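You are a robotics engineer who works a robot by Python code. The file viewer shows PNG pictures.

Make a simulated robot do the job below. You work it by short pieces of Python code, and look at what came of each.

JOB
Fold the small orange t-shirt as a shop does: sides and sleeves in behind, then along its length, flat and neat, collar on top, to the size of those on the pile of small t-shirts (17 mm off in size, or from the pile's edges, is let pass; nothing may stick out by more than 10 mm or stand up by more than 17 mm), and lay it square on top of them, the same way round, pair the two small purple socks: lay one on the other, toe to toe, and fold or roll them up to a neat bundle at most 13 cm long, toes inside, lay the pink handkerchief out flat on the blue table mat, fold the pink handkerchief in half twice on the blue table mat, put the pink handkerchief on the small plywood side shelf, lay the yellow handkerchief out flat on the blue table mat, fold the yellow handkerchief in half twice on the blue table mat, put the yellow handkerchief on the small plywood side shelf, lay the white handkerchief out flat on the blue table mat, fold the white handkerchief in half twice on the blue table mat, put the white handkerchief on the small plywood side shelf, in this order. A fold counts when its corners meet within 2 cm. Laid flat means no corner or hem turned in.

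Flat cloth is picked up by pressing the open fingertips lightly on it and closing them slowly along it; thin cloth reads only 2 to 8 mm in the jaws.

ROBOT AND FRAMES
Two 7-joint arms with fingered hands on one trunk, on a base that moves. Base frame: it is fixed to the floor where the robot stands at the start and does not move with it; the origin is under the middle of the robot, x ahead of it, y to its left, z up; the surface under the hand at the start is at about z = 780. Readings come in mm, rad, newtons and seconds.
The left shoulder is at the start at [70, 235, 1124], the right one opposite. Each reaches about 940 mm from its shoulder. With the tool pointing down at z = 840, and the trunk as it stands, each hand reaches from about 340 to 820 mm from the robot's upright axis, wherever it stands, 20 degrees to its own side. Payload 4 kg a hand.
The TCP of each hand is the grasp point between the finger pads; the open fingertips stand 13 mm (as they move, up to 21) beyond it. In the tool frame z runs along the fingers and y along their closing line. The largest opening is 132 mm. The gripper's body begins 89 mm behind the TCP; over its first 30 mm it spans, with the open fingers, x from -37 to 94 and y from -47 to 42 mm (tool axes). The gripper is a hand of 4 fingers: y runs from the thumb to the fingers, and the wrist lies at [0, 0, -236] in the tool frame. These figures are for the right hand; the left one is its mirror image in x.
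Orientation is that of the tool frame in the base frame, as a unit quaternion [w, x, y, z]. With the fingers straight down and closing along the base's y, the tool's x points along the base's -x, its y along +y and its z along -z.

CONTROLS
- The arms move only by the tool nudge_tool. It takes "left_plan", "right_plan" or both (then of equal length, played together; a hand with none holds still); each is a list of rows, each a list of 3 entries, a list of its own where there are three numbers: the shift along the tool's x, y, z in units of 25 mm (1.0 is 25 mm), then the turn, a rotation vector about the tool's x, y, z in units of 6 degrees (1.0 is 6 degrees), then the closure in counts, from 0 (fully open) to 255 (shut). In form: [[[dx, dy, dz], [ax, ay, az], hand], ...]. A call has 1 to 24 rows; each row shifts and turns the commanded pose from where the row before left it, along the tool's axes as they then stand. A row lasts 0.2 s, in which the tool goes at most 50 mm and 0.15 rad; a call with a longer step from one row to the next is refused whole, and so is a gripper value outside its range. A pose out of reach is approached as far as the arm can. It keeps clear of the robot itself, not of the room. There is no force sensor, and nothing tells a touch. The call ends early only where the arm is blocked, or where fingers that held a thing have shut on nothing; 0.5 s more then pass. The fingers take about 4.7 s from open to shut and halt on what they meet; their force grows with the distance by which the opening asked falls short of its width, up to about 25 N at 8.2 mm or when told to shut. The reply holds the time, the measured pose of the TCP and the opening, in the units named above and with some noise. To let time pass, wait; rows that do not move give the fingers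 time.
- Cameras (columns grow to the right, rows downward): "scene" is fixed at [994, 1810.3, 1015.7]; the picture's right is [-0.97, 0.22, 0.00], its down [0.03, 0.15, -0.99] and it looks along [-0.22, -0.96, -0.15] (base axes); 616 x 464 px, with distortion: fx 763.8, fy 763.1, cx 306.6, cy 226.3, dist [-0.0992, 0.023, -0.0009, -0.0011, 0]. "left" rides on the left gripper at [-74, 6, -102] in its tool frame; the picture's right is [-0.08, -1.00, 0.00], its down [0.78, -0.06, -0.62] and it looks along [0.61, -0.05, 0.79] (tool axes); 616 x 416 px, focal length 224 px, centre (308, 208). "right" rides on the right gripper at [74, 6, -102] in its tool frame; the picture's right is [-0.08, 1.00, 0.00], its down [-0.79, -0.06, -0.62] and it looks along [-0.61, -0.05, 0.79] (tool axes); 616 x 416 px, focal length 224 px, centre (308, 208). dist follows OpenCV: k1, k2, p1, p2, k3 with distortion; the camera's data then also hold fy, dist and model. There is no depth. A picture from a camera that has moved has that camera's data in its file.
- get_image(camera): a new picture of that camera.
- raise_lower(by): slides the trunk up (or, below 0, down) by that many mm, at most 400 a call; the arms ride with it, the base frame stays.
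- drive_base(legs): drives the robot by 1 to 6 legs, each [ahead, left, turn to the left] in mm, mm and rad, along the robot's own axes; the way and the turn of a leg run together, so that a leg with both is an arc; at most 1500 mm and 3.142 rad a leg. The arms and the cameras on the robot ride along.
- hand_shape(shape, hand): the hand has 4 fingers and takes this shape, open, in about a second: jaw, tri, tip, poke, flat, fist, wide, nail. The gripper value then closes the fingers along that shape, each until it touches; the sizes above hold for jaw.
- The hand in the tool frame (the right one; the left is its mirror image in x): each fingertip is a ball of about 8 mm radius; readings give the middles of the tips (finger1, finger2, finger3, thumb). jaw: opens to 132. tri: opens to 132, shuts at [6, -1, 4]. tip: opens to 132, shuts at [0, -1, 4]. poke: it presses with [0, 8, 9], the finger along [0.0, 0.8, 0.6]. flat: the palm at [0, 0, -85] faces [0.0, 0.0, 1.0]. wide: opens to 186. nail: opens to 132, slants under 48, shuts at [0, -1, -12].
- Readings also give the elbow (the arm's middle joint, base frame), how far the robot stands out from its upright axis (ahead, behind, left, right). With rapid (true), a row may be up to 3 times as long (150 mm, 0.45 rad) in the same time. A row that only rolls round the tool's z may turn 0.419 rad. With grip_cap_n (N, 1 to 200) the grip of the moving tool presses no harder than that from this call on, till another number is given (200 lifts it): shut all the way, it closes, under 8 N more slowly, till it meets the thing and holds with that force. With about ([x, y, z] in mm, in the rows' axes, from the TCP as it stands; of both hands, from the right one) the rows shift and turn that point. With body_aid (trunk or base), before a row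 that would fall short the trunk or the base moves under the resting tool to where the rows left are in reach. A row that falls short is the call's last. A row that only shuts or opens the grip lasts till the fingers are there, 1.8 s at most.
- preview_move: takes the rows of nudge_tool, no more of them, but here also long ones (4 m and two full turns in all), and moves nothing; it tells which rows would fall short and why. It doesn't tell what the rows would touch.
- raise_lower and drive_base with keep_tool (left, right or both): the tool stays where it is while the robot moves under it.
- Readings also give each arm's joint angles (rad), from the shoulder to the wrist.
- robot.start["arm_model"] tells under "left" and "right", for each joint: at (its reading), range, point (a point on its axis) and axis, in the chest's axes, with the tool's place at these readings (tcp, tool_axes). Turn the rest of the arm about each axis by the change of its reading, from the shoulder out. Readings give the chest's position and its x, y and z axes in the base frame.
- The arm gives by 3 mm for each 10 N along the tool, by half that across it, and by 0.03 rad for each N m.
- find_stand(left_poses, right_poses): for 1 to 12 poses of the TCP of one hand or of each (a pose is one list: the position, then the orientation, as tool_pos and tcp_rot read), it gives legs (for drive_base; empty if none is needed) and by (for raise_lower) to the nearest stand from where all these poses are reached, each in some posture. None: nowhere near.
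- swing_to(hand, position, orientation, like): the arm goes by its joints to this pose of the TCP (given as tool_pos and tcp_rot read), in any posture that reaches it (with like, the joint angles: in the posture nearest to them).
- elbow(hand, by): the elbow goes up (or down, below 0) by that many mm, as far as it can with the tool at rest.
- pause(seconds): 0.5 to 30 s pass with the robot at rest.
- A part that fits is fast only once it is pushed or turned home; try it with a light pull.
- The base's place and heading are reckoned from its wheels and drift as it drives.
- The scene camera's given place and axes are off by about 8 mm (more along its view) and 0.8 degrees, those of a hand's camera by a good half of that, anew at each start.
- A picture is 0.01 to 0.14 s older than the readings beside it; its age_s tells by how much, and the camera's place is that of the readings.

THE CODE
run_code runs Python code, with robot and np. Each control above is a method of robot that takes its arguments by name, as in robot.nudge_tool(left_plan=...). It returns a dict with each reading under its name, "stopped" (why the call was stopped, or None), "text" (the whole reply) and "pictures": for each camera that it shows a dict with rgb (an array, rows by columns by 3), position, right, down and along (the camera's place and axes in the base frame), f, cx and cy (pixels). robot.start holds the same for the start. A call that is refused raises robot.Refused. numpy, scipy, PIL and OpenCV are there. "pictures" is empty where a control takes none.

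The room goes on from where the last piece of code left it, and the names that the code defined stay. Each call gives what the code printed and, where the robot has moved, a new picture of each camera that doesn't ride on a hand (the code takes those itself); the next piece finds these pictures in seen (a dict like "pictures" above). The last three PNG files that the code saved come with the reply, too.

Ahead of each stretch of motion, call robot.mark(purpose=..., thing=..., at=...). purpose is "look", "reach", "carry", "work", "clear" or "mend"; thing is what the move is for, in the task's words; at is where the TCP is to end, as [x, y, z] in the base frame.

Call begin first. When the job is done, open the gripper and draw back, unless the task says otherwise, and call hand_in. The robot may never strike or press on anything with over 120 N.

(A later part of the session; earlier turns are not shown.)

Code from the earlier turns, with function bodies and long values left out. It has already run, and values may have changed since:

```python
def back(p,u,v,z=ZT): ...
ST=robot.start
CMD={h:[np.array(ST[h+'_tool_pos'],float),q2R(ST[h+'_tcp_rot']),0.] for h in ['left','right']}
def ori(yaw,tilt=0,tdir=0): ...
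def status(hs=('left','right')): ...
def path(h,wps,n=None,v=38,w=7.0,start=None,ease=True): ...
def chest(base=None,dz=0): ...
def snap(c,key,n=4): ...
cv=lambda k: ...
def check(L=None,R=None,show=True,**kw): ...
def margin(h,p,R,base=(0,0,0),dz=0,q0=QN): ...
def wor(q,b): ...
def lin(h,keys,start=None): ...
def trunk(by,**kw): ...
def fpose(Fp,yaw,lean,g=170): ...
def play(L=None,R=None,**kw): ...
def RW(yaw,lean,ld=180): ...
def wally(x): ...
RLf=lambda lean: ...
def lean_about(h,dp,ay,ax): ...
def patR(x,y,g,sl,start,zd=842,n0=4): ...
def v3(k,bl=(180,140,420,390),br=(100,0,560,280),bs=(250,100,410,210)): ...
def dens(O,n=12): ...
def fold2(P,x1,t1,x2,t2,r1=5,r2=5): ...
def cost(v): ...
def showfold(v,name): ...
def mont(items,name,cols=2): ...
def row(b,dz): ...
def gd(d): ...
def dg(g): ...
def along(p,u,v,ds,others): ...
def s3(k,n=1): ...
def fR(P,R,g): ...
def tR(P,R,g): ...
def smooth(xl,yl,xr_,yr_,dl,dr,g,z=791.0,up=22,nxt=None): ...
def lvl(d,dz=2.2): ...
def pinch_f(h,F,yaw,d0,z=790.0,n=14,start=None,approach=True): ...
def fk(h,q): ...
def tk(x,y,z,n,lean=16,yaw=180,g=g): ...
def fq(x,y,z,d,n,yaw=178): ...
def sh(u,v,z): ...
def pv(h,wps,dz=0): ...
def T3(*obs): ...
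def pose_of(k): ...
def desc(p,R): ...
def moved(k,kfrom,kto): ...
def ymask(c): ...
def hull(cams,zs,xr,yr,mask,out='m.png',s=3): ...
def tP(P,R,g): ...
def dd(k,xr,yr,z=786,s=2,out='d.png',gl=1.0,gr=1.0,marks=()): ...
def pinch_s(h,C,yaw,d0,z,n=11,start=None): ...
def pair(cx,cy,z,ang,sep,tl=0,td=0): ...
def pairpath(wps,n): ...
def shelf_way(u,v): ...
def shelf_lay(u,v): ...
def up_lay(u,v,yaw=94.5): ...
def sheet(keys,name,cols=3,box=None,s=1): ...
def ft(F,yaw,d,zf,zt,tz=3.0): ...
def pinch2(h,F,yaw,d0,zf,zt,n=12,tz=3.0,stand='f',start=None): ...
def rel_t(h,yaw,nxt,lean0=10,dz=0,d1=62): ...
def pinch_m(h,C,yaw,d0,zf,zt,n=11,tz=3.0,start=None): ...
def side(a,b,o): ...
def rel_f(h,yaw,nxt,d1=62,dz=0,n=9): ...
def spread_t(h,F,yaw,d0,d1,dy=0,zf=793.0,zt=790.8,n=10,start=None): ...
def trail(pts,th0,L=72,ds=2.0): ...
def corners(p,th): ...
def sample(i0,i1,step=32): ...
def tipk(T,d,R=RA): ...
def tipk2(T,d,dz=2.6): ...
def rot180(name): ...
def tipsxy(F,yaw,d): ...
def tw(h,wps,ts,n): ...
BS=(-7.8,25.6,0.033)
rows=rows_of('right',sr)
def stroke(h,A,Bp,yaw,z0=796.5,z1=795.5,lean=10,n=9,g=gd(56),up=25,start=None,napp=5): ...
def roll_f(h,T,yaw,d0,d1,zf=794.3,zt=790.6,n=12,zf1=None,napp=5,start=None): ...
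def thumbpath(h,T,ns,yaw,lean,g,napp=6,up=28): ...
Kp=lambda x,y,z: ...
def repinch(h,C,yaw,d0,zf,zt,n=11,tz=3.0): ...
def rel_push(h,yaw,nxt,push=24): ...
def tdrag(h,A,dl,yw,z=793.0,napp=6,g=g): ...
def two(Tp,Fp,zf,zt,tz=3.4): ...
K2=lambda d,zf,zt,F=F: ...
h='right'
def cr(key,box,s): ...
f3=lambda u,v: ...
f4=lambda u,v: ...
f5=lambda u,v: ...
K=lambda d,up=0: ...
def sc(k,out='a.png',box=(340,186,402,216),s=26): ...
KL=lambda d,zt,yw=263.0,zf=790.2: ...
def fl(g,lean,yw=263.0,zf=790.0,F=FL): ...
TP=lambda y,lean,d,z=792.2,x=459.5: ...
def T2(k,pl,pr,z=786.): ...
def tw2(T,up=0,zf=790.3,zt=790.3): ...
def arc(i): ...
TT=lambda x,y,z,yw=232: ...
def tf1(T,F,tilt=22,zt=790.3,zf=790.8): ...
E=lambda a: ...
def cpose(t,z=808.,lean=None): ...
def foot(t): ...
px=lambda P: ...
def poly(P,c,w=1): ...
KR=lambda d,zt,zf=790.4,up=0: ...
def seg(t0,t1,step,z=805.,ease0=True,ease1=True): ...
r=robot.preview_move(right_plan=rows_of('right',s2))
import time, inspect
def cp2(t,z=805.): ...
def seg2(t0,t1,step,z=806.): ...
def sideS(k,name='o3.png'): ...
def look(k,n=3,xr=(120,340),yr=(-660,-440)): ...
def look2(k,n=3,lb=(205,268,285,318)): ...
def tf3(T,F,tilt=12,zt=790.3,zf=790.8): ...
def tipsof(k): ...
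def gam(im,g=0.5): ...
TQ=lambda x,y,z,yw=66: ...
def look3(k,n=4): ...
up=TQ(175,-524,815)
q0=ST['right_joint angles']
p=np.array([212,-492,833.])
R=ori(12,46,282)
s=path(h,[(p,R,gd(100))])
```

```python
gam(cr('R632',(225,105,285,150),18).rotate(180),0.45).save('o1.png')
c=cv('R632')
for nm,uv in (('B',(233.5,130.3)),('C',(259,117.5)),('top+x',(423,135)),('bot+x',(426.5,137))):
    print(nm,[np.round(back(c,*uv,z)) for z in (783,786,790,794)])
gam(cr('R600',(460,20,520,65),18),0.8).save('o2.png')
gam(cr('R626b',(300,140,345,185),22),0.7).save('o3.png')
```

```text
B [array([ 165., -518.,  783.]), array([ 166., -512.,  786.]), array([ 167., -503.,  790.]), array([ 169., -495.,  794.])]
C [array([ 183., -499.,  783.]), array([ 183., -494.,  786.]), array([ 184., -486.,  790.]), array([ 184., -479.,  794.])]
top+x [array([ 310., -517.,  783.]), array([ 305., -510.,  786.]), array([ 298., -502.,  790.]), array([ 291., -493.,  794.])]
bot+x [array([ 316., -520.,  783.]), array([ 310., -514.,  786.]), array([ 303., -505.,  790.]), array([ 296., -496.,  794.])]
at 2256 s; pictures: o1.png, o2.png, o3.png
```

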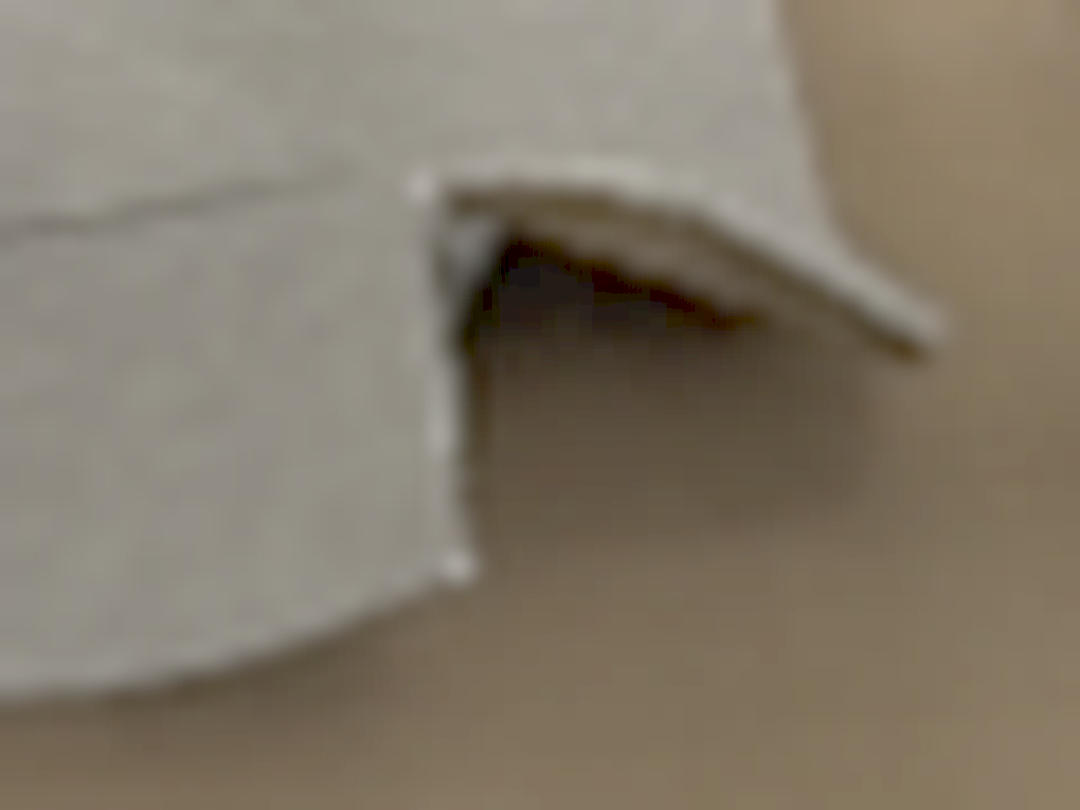

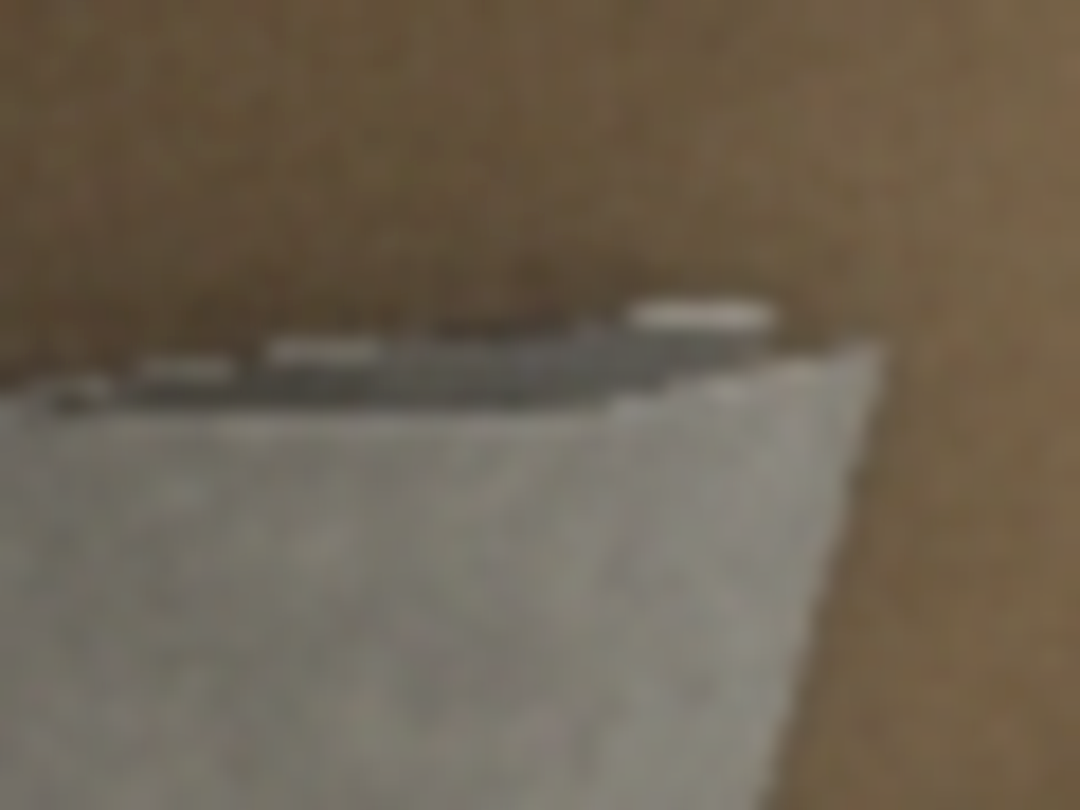

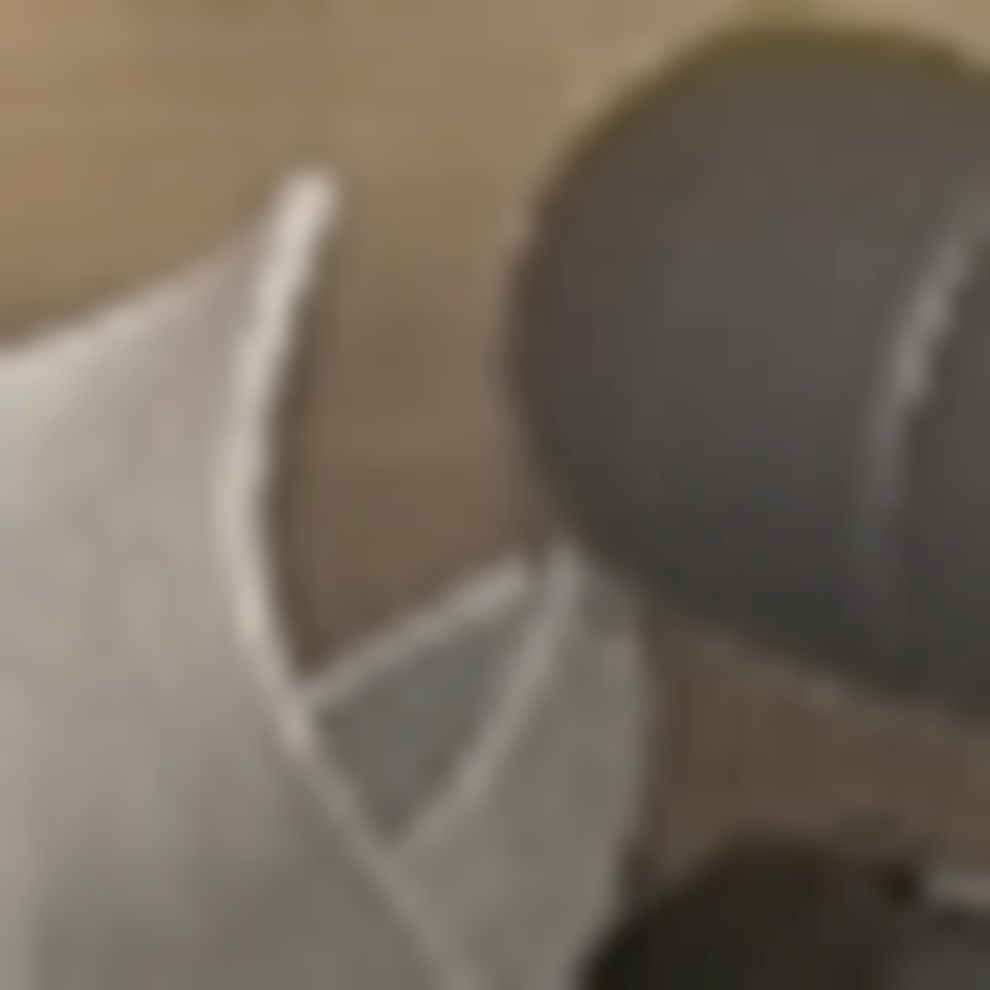

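```python
print(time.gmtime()[3:5])
yw=92
k0=fpose((229,-598,845),yw,8,gd(46))
s=path(h,[(np.array([222,-545,875.]),ori(50,22,280),gd(70)),k0])
print(k0[0],check(R=s),margin(h,k0[0],k0[1],base=BS,q0=ST['right_joint angles']))
q=ST['right_joint angles']
for a in s[::2]:
    m,q,el=margin(h,a[0],a[1],base=BS,q0=q); print(round(m,2),np.round(q,2),np.round(el))
```

```text
(13, 6)
every row is in reach
[ 229.7 -619.4  853.1] True (np.float64(0.11869699769275632), array([-1. ,  1. ,  0.8,  1.7, -1.3, -0.5, -0.4]), array([ -43. , -516.2, 1216.4]))
0.29 [-0.8  1.1 -0.   2.2 -1.1 -1.6  1.7] [  -4. -522. 1198.]
0.23 [-0.8  1.6 -0.2  2.3 -1.1 -1.2  1.9] [ 104. -557. 1298.]
0.2 [-0.5  1.9 -0.7  2.3 -0.6 -1.   1.5] [ 151. -547. 1388.]
0.25 [-0.   1.9 -1.1  2.3 -0.6 -0.7  1.2] [ 111. -548. 1412.]
0.32 [ 0.2  1.9 -1.3  2.2 -0.6 -0.6  0.9] [  82. -548. 1417.]
0.41 [ 0.2  1.9 -1.2  2.1 -0.5 -0.4  0.6] [  83. -546. 1426.]
0.52 [ 0.2  1.9 -1.2  2.  -0.5 -0.2  0.3] [  88. -546. 1425.]
0.64 [ 0.1  1.9 -1.2  1.9 -0.5 -0.1  0.1] [  95. -548. 1415.]
at 2256 s; pictures: scene
```

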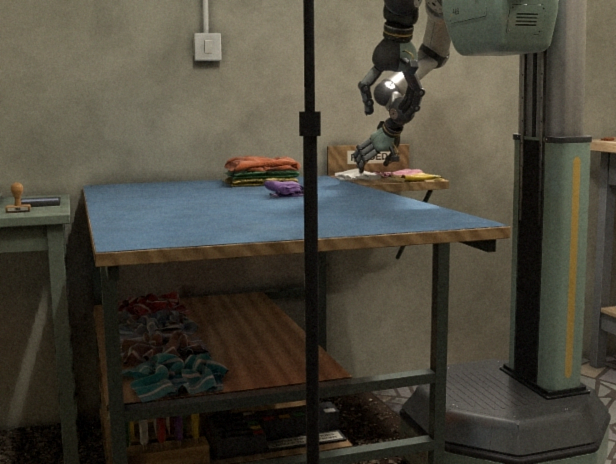

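```python
k0=fpose((229,-585,850),yw,8,gd(46))
s=path(h,[(np.array([222,-540,875.]),ori(50,22,280),gd(70)),k0],w=5.5)
robot.mark(purpose='reach',thing='white handkerchief',at=[float(v) for v in k0[0]])
play(R=s,quiet=True)
look3('633',4)
```

```text
right pos [ 230.2 -606.8  858.3] err [ 0.5 -0.4  0.2] rot err deg [ 0.2 -0.4 -0.1] w 28.3 g 200.9090909090909 
   q [-0.787, 2.19, -0.841, 1.902, 0.108, -0.038, 0.417] elbow [226.1, -497.2, 1444.9] 
   tips [[23.1, 22.5, 4.8], [-0.1, 21.3, 5.2], [-23.2, 21.9, 4.8], [0.1, -23.1, 3.2]]
t 2261.4 base [-7.8, 25.6, 0.033] chest [10.1, 27.0, 1332.6] stopped None
[[ 206.5 -585.9  850.3]
 [ 229.7 -586.4  850.3]
 [ 252.8 -585.   850.8]
 [ 230.9 -630.1  858.3]]
cam [ 153.1 -589.9  964.2]
at 2261 s; pictures: scene, o1.png, o2.png
```

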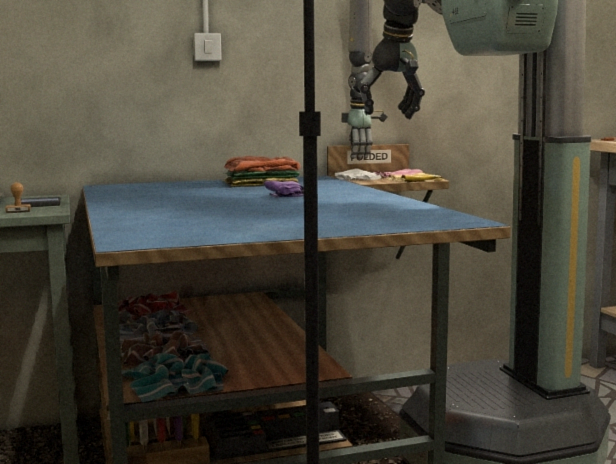

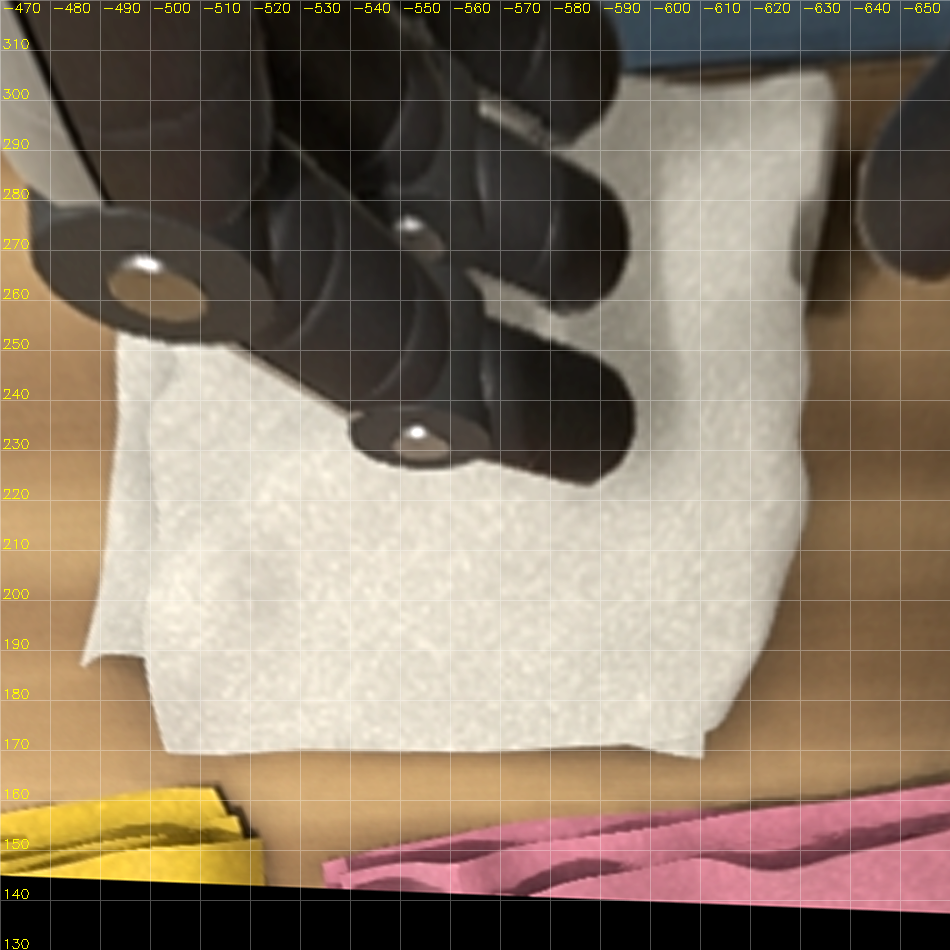

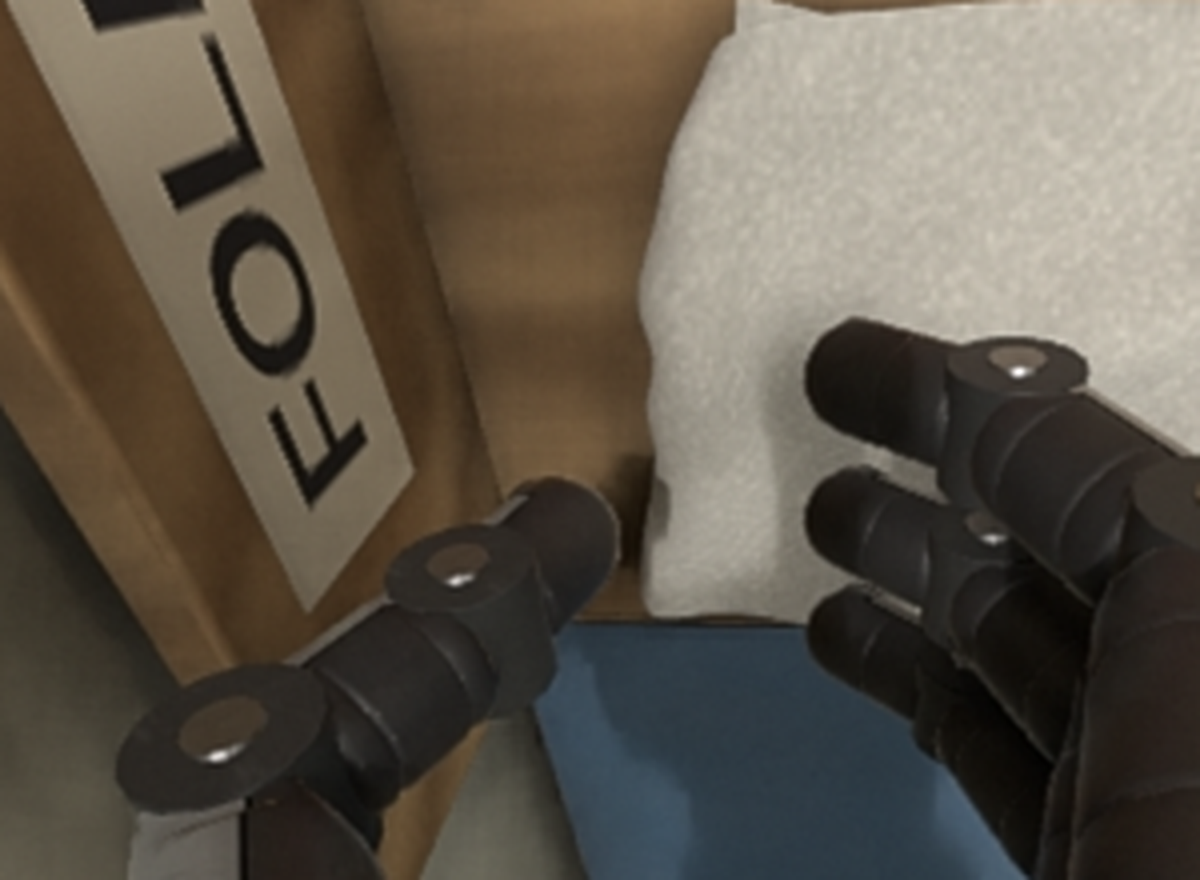

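```python
ka=fpose((230,-597,815),yw,8,gd(46)); kb=fpose((230,-597,794),yw,8,gd(46)); kc=fpose((231,-571,794),yw,7,gd(47)); kd=fpose((231,-569,794.5),yw,-5,gd(56))
s=lin(h,[ka+(2,),kb+(3,),kc+(6,),kd+(4,),kd+(1,)])
print([round(min((a[0]+a[1].apply(q))[1] for q in [(0,-(18+132*(1-a[2]/255))/2-27,-52)])) for a in s], tipsof(kd))
robot.mark(purpose='reach',thing='white handkerchief',at=[float(v) for v in kd[0]])
play(R=s,quiet=True)
look3('634',3)
```

```text
[-655, -661, -661, -661, -661, -657, -653, -649, -645, -641, -637, -642, -647, -651, -656, -656] [[ 208. -570.  794.]
 [ 231. -569.  794.]
 [ 254. -568.  794.]
 [ 233. -625.  791.]]
right pos [ 231.8 -596.6  797.9] err [-0.2  0.   0.8] rot err deg [-0.1 -0.1 -0.1] w 37.8 g 181.5909090909091 
   q [-0.784, 1.913, -0.677, 1.642, -0.044, 0.248, 0.26] elbow [169.1, -536.9, 1382.1] 
   tips [[23.4, 27.6, 5.4], [0.0, 27.3, 5.2], [-23.3, 25.8, 5.4], [-0.3, -28.0, 2.5]]
t 2265.1 base [-7.8, 25.6, 0.033] chest [9.7, 26.8, 1331.4] stopped None
[[ 207.5 -569.4  794.9]
 [ 230.9 -569.   795.1]
 [ 254.2 -569.7  794.8]
 [ 233.  -624.3  793. ]]
cam [ 156.  -604.   905.6]
at 2265 s; pictures: scene, o1.png, o2.png
```

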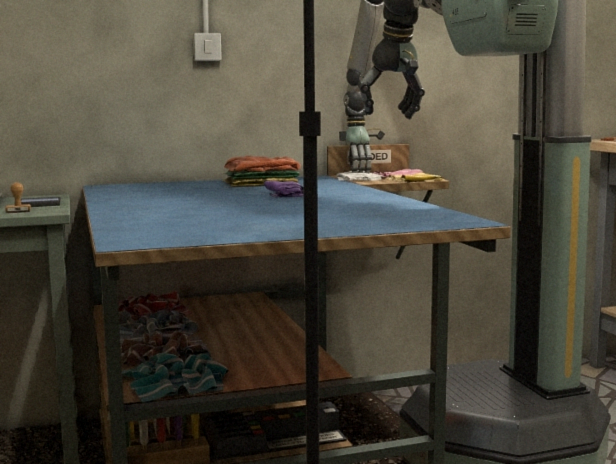

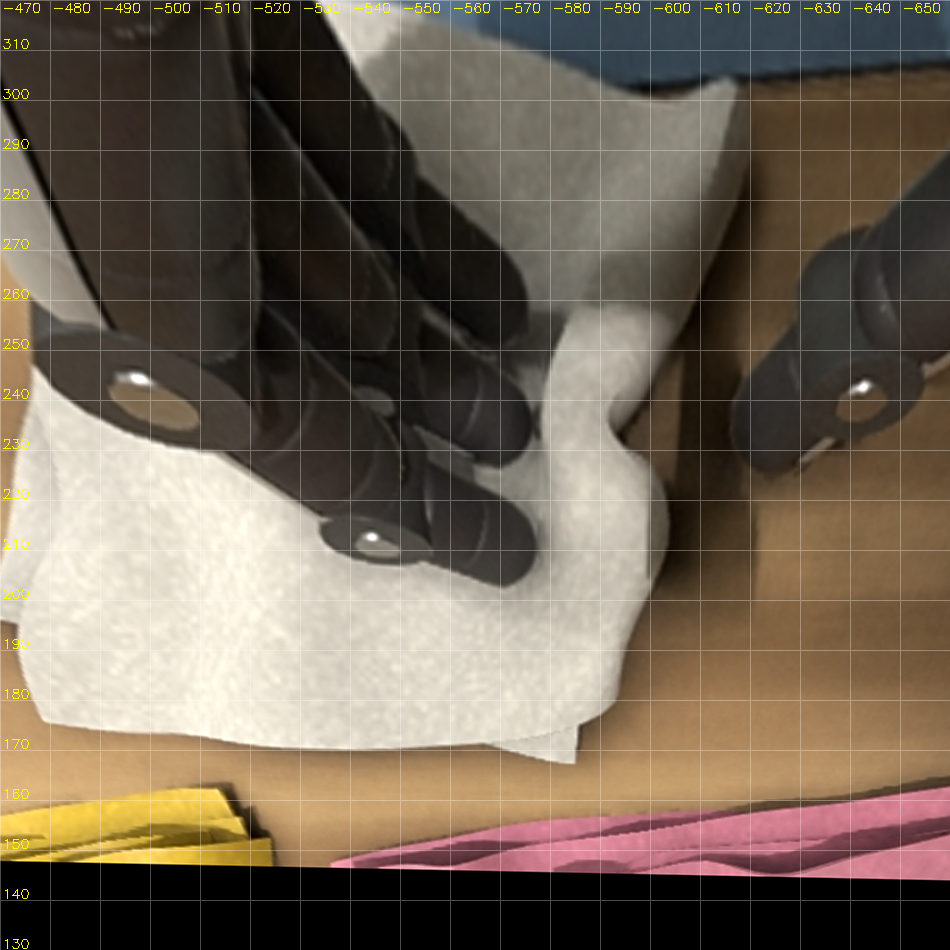

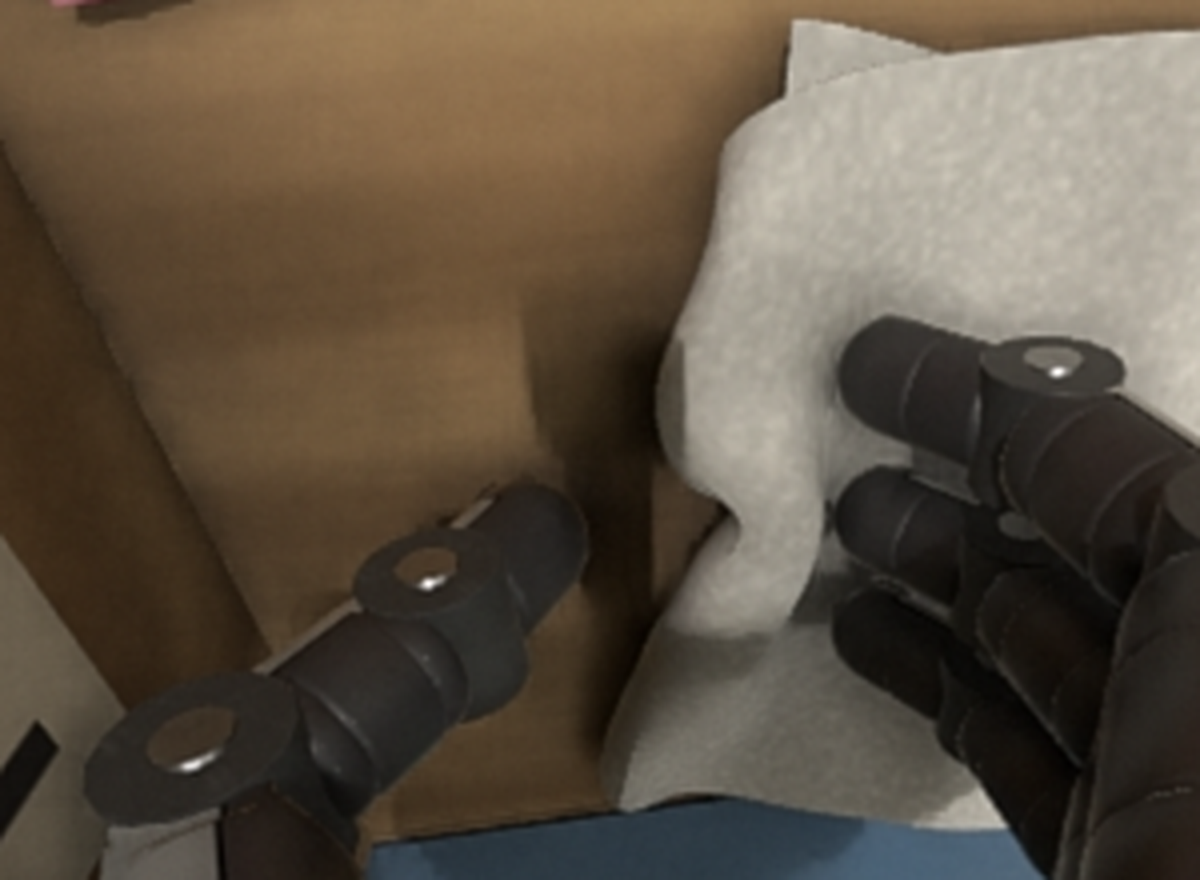

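```python
F=np.array([231,-569,794.3])
ks=[fpose(F,yw,-7,gd(50))+(2,),fpose(F,yw,-8,gd(36))+(4,),fpose(F+[0,0,1],yw,-6,gd(24))+(4,),fpose(F+[0,0,2],yw,-3,255)+(3,)]
s=lin(h,ks); s+=[s[-1]]*3
robot.mark(purpose='mend',thing='white handkerchief',at=[float(v) for v in s[-1][0]])
play(R=s,quiet=True)
look3('635',3)
```

```text
right pos [ 231.6 -577.8  801.7] err [ 0.3 -0.3  0.8] rot err deg [-0.  -0.1 -0.1] w 5.9 g 255.0 
   q [-0.785, 1.953, -0.682, 1.737, -0.037, 0.15, 0.29] elbow [179.0, -531.9, 1392.0] 
   tips [[22.8, 6.8, 3.5], [-0.3, 12.8, 4.7], [-22.7, 6.6, 2.7], [-0.5, -5.8, 0.6]]
t 2268.4 base [-7.8, 25.6, 0.033] chest [9.8, 26.7, 1331.8] stopped None
[[ 208.6 -571.6  798.5]
 [ 231.5 -564.8  797.7]
 [ 254.1 -570.3  799.4]
 [ 232.3 -583.5  800.8]]
cam [ 155.8 -581.7  909.6]
at 2269 s; pictures: scene, o1.png, o2.png
```

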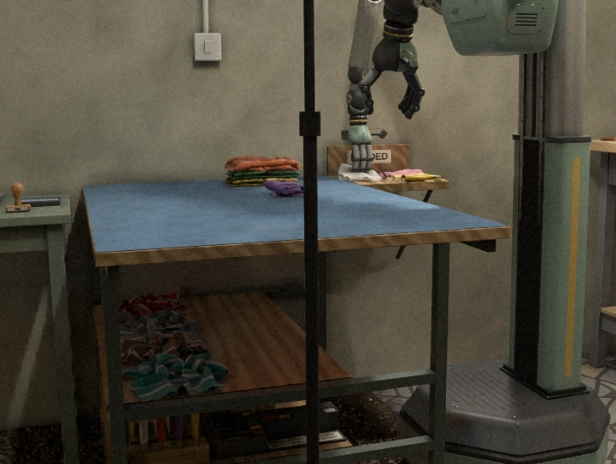

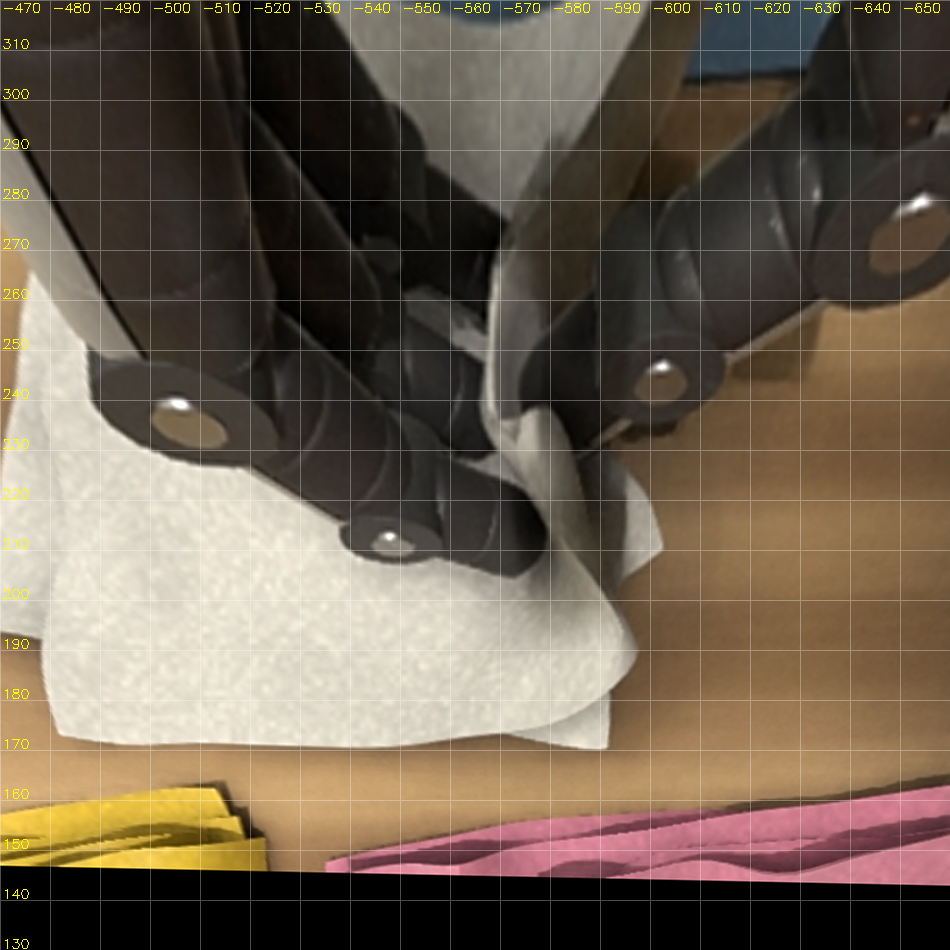

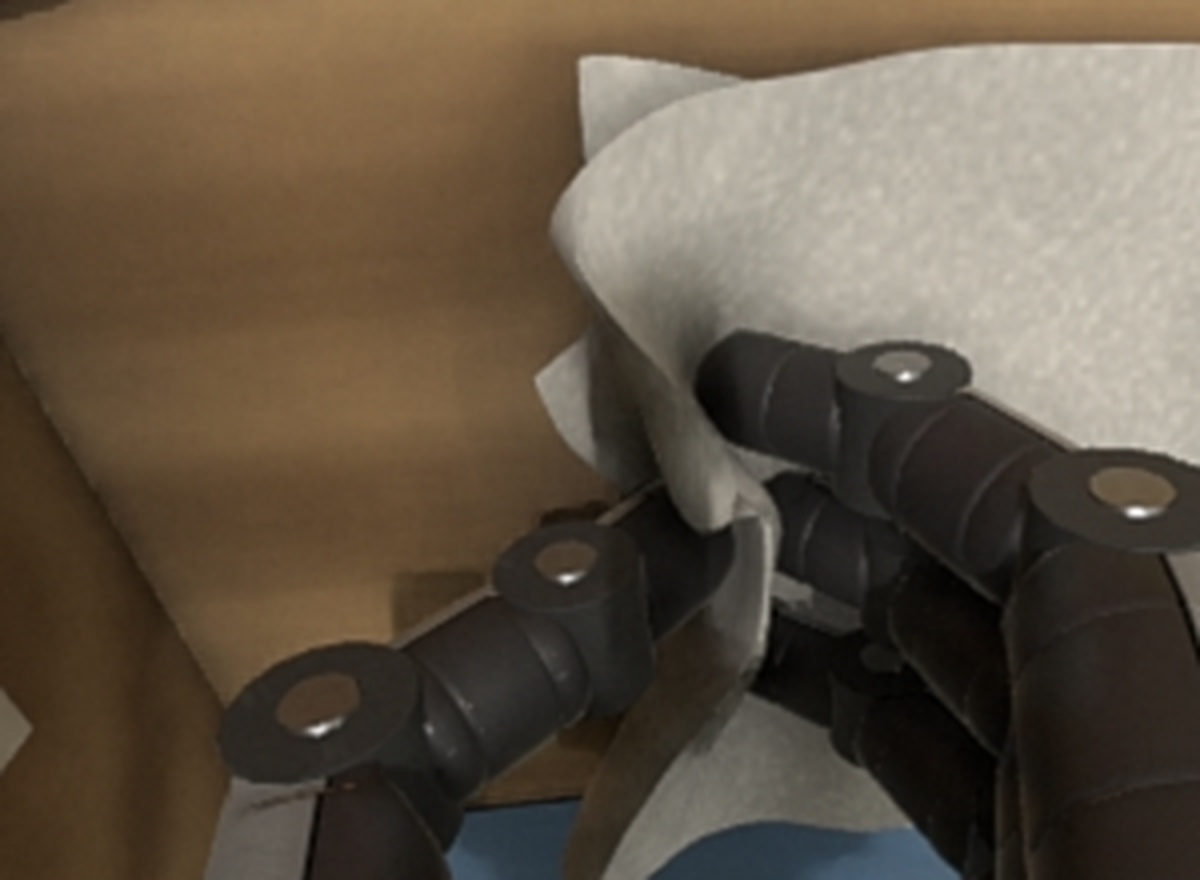

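```python
P=CMD[h][0].copy()
g=(np.array([236,-505,935.]),ori(92,0,0),255)
s=path(h,[(P+[1,12,45],ori(92,-2,92),255),(P+[3,45,98],ori(92,0,0),255),g],n=14)
robot.mark(purpose='mend',thing='white handkerchief',at=[float(v) for v in g[0]])
play(R=s+[s[-1]]*2,quiet=True)
status(('right',)); s3('636',8)
gam(cr('R636',(180,0,480,280),4),0.8).save('o1.png'); cr('S636',(320,110,410,190),11).save('o2.png'); cr('L636',(0,0,616,416),2).save('o3.png')
```

```text
right pos [ 235.6 -505.   936.4] err [-0.4 -0.   1.4] rot err deg [-0.2 -0.1 -0.1] w 4.5 g 255 
   q [-0.436, 2.365, -0.958, 2.227, -0.007, 0.037, 0.422] elbow [194.0, -464.0, 1531.1] 
   tips [[22.1, 6.9, 2.7], [-0.3, 12.8, 4.7], [-22.7, 7.0, 3.3], [0.8, -4.8, 0.8]]
t 2271.9 base [-7.8, 25.6, 0.033] chest [9.7, 26.8, 1331.8] stopped None
at 2272 s; pictures: scene, o1.png, o2.png, o3.png
```

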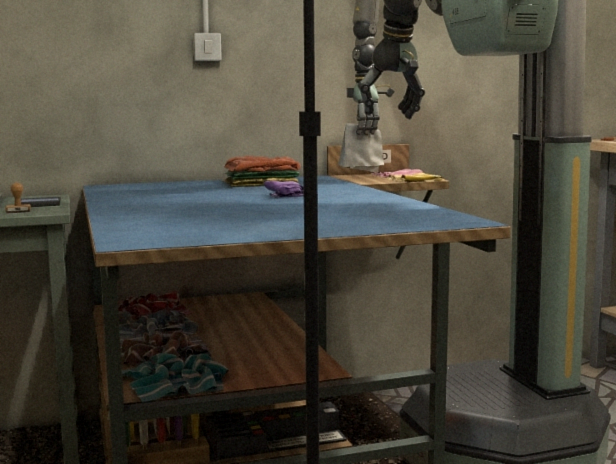

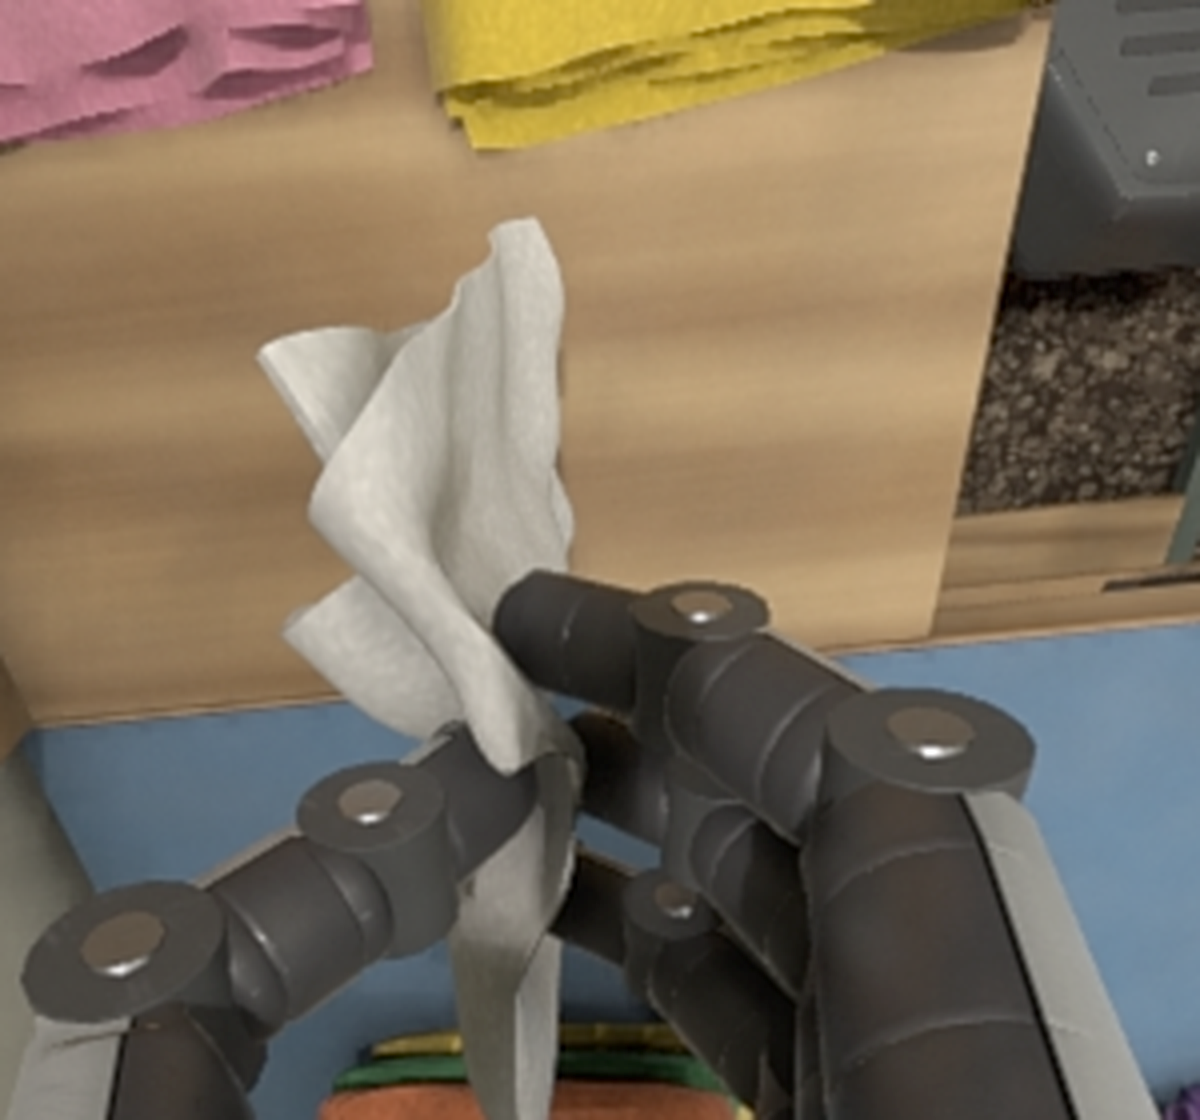

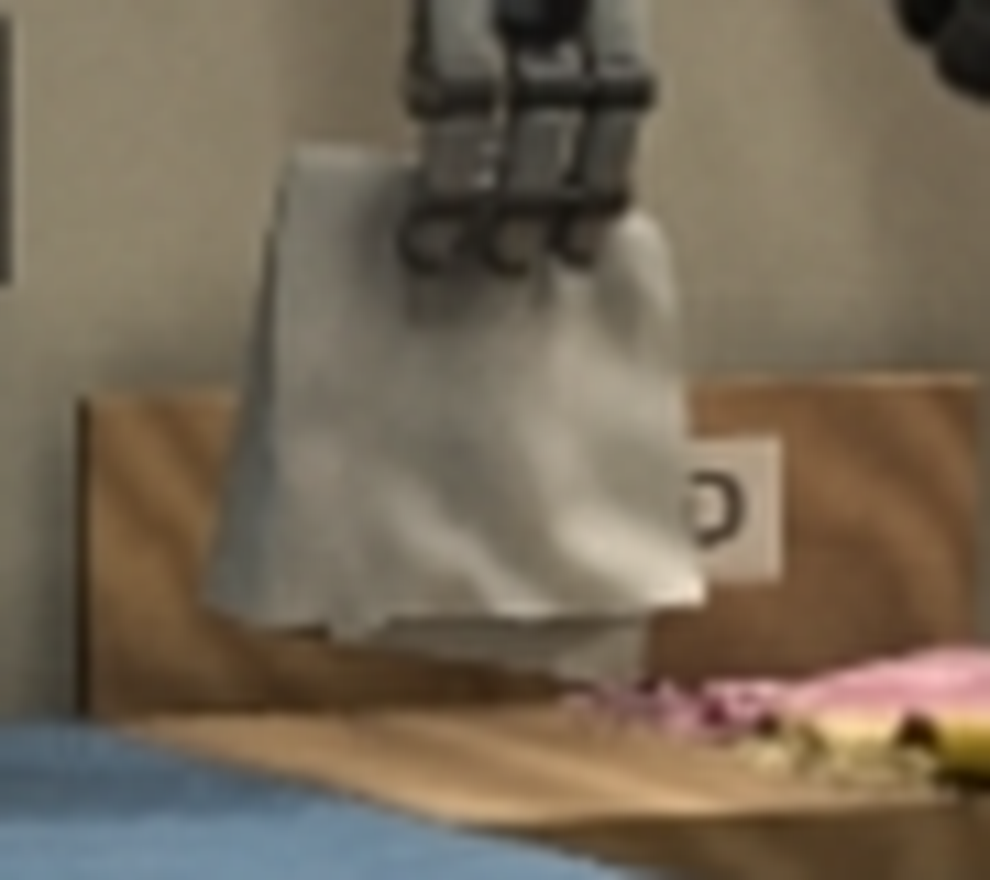

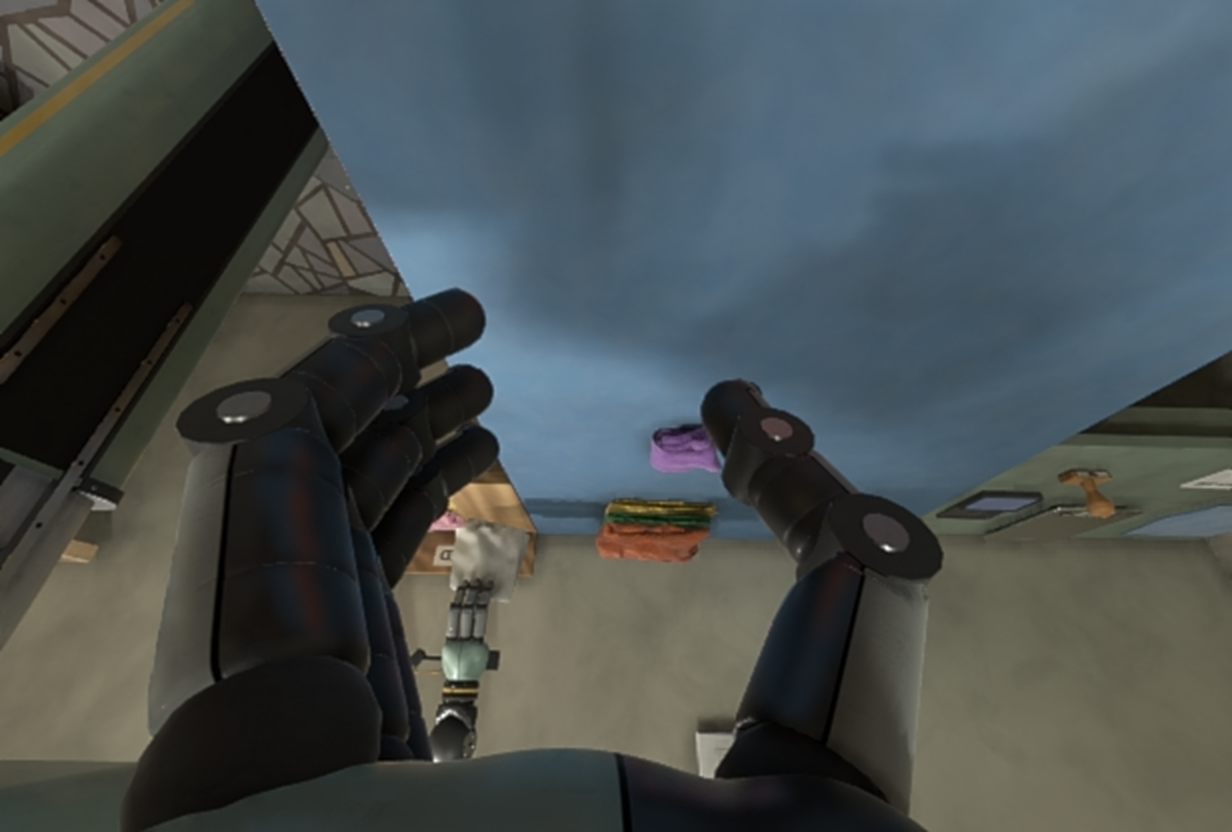

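```python
R92=ori(92,0,0)
wp=[(np.array([300,-450,975.]),R92,255),(np.array([370,-320,975.]),R92,255),(np.array([412,-170,935.]),R92,255)]
s=path(h,wp,v=30)
s2=path(h,[(np.array([416,-110,880.]),R92,255),(np.array([419,-40,828.]),ori(92,5,272),255),(np.array([420,5,806.]),ori(92,10,272),255)],v=22,start=wp[-1])
print(len(s),len(s2)); check(R=s); 
r=robot.preview_move(right_plan=rows(h,s+s2)[:24]) if 'rows' in globals() else None
print(r['text'] if r else None)
for dz in (0,-120):
  q=ST['right_joint angles']
  for a in (s+s2)[::3]:
    m,q,el=margin(h,a[0],a[1],base=BS,dz=dz,q0=q); print(dz,np.round(a[0]),round(m,2),np.round(q,2),np.round(el))
```

```text
16 13
every row is in reach
Traceback (most recent call last):
  File "code835", line 6, in <module>
    r=robot.preview_move(right_plan=rows(h,s+s2)[:24]) if 'rows' in globals() else None
                                    ~~~~^^^^^^^^
TypeError: 'list' object is not callable
at 2272 s; pictures: scene
```

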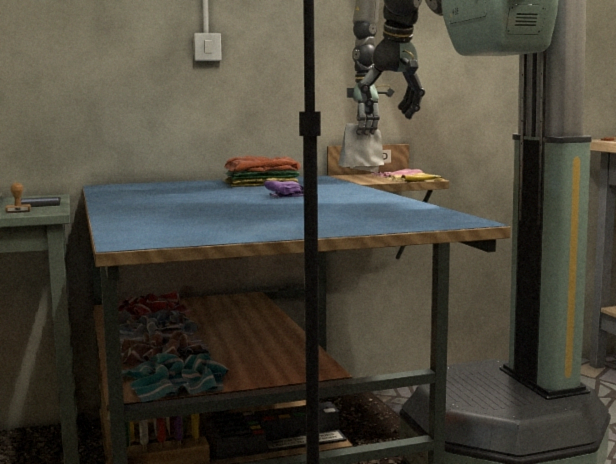

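```python
print(check(R=(s+s2)[1::2]+[s2[-1]]))
for dz in (0,-120):
  q=ST['right_joint angles']
  for a in (s+s2)[::3]:
    m,q,el=margin(h,a[0],a[1],base=BS,dz=dz,q0=q); print(dz,np.round(a[0]),round(m,2),np.round(q,2),np.round(el))
print(CMD['left'][0])
```

```text
every row is in reach
True
0 [ 246. -498.  943.] 0.28 [ 0.1  2.1 -1.   2.2 -0.6  0.   0.3] [  95. -517. 1496.]
0 [ 302. -448.  975.] 0.24 [ 0.5  1.9 -0.9  2.3 -1.1 -0.   0.5] [  71. -548. 1416.]
0 [ 345. -378.  975.] 0.2 [-0.3  1.9 -0.   2.3 -1.1 -0.   0.8] [ 151. -542. 1412.]
0 [ 377. -301.  974.] 0.19 [-0.8  2.1  0.5  2.3 -1.1 -0.   1.1] [ 241. -504. 1429.]
0 [ 401. -225.  956.] 0.16 [-1.   2.4  0.6  2.3 -0.9 -0.   1.3] [ 325. -430. 1449.]
0 [ 412. -170.  935.] 0.02 [-1.1  2.5  0.7  2.2 -0.9 -0.   1.4] [ 368. -381. 1432.]
0 [ 414. -136.  902.] -0.36 [-1.1  2.6  0.7  2.2 -0.8 -0.1  1.4] [ 374. -374. 1425.]
0 [417. -93. 866.] -0.96 [-1.1  2.6  0.6  2.2 -0.7 -0.1  1.4] [ 373. -375. 1425.]
0 [419. -47. 832.] -1.64 [-1.1  2.6  0.6  2.2 -0.6 -0.1  1.4] [ 373. -375. 1424.]
0 [420.  -1. 809.] -2.3 [-1.1  2.6  0.6  2.2 -0.6 -0.1  1.4] [ 374. -375. 1425.]
-120 [ 246. -498.  943.] 0.2 [ 0.7  2.2 -1.   2.3 -1.1  0.2  0.3] [ -19. -506. 1365.]
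-120 [ 302. -448.  975.] 0.17 [ 0.4  2.2 -0.6  2.3 -1.1  0.3  0.6] [  38. -506. 1389.]
-120 [ 345. -378.  975.] 0.13 [ 0.1  2.1 -0.1  2.4 -1.1  0.3  0.8] [ 108. -508. 1389.]
-120 [ 377. -301.  974.] 0.12 [-0.3  2.2  0.3  2.4 -1.1  0.3  1.1] [ 185. -491. 1389.]
-120 [ 401. -225.  956.] 0.16 [-0.7  2.3  0.8  2.4 -1.1  0.3  1.3] [ 267. -458. 1369.]
-120 [ 412. -170.  935.] 0.16 [-0.9  2.4  0.9  2.3 -1.1  0.2  1.5] [ 319. -416. 1359.]
-120 [ 414. -136.  902.] 0.03 [-1.   2.5  0.9  2.3 -1.1  0.1  1.5] [ 352. -379. 1350.]
-120 [417. -93. 866.] -0.28 [-1.1  2.6  1.   2.2 -1.1  0.1  1.6] [ 374. -368. 1314.]
-120 [419. -47. 832.] -0.92 [-1.1  2.6  0.9  2.2 -1.   0.   1.6] [ 374. -369. 1313.]
-120 [420.  -1. 809.] -1.59 [-1.1  2.6  0.9  2.2 -0.9 -0.   1.6] [ 374. -369. 1312.]
[ 439.6  291.2 1013. ]
at 2272 s; pictures: scene
```

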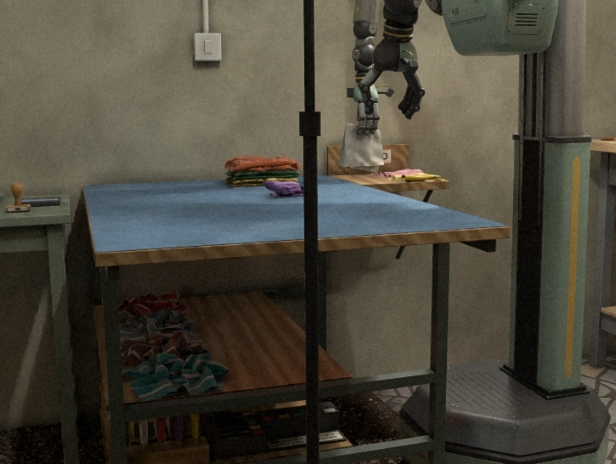

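```python
q0=np.array(ST['right_joint angles']); c_,A_=chest(BS,0)
qg=np.array([1.3,1.2,-1.6,2.2,-1.1,-0.2,1.2])
for tgt in ((385,-280,985),(400,-200,985),(360,-350,985)):
    m,q1,el=margin(h,np.array(tgt,float),R92,base=BS,q0=qg); print(tgt,m,np.round(q1,2),np.round(el))
    for f in np.linspace(0,1,8):
        t,Rr,pts=fk(h,q0+(q1-q0)*f); Rw=A_@Rr; print('   ',np.round(A_@t+c_),'z-axis',np.round(Rw[:,2],2),'elbow',np.round(A_@pts[3]+c_),'wrist',np.round(A_@t+c_-236*Rw[:,2]))
```

```text
(385, -280, 985) 0.19609159243755814 [ 2.1  1.1 -2.3  2.3 -1.2 -0.   1.1] [ 249. -510. 1390.]
    [ 229. -509.  935.] z-axis [ 0. -0. -1.] elbow [ 206. -469. 1528.] wrist [ 228. -509. 1171.]
    [ 211. -490.  919.] z-axis [ 0.1  0.1 -1. ] elbow [ 120. -509. 1505.] wrist [ 199. -508. 1154.]
    [ 216. -428.  892.] z-axis [ 0.1  0.2 -1. ] elbow [  67. -538. 1448.] wrist [ 198. -479. 1121.]
    [ 241. -348.  876.] z-axis [ 0.1  0.4 -0.9] elbow [  58. -555. 1379.] wrist [ 226. -434. 1095.]
    [ 274. -275.  881.] z-axis [ 0.   0.5 -0.9] elbow [  90. -559. 1325.] wrist [ 271. -381. 1092.]
    [ 305. -233.  902.] z-axis [-0.1  0.4 -0.9] elbow [ 147. -552. 1305.] wrist [ 319. -333. 1115.]
    [ 340. -235.  933.] z-axis [-0.1  0.3 -1. ] elbow [ 209. -535. 1328.] wrist [ 358. -298. 1160.]
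    [ 385. -280.  985.] z-axis [-0.  0. -1.] elbow [ 249. -510. 1390.] wrist [ 385. -280. 1221.]
(400, -200, 985) 0.21523978963292922 [ 2.   0.8 -2.2  2.3 -1.1  0.   1.4] [ 324. -445. 1416.]
    [ 229. -509.  935.] z-axis [ 0. -0. -1.] elbow [ 206. -469. 1528.] wrist [ 228. -509. 1171.]
    [ 214. -471.  908.] z-axis [ 0.1  0.1 -1. ] elbow [ 120. -516. 1492.] wrist [ 200. -501. 1142.]
    [ 228. -388.  876.] z-axis [ 0.1  0.3 -0.9] elbow [  76. -547. 1421.] wrist [ 206. -460. 1100.]
    [ 260. -287.  867.] z-axis [ 0.1  0.5 -0.9] elbow [  84. -559. 1345.] wrist [ 244. -399. 1074.]
    [ 291. -199.  881.] z-axis [-0.   0.6 -0.8] elbow [ 137. -553. 1292.] wrist [ 295. -331. 1077.]
    [ 316. -149.  907.] z-axis [-0.1  0.5 -0.8] elbow [ 214. -530. 1286.] wrist [ 343. -269. 1108.]
    [ 347. -150.  936.] z-axis [-0.1  0.3 -0.9] elbow [ 285. -493. 1330.] wrist [ 377. -224. 1158.]
    [ 400. -200.  985.] z-axis [-0.  0. -1.] elbow [ 324. -445. 1416.] wrist [ 400. -200. 1221.]
(360, -350, 985) 0.06753660789310545 [ 2.1  1.4 -2.3  2.3 -1.4 -0.1  0.8] [ 166. -548. 1349.]
    [ 229. -509.  935.] z-axis [ 0. -0. -1.] elbow [ 206. -469. 1528.] wrist [ 228. -509. 1171.]
    [ 210. -509.  932.] z-axis [ 0.  0. -1.] elbow [ 119. -502. 1517.] wrist [ 200. -515. 1168.]
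    [ 206. -471.  911.] z-axis [ 0.1  0.1 -1. ] elbow [  57. -527. 1473.] wrist [ 192. -499. 1145.]
    [ 223. -413.  893.] z-axis [ 0.1  0.2 -1. ] elbow [  31. -546. 1412.] wrist [ 210. -468. 1122.]
    [ 253. -356.  890.] z-axis [ 0.   0.3 -0.9] elbow [  41. -556. 1356.] wrist [ 246. -430. 1115.]
    [ 287. -320.  905.] z-axis [-0.   0.3 -0.9] elbow [  78. -559. 1321.] wrist [ 290. -394. 1129.]
    [ 322. -317.  935.] z-axis [-0.   0.2 -1. ] elbow [ 126. -556. 1319.] wrist [ 331. -366. 1166.]
    [ 360. -350.  985.] z-axis [-0.  0. -1.] elbow [ 166. -548. 1349.] wrist [ 360. -350. 1221.]
at 2272 s; pictures: none, as the robot has not moved
```

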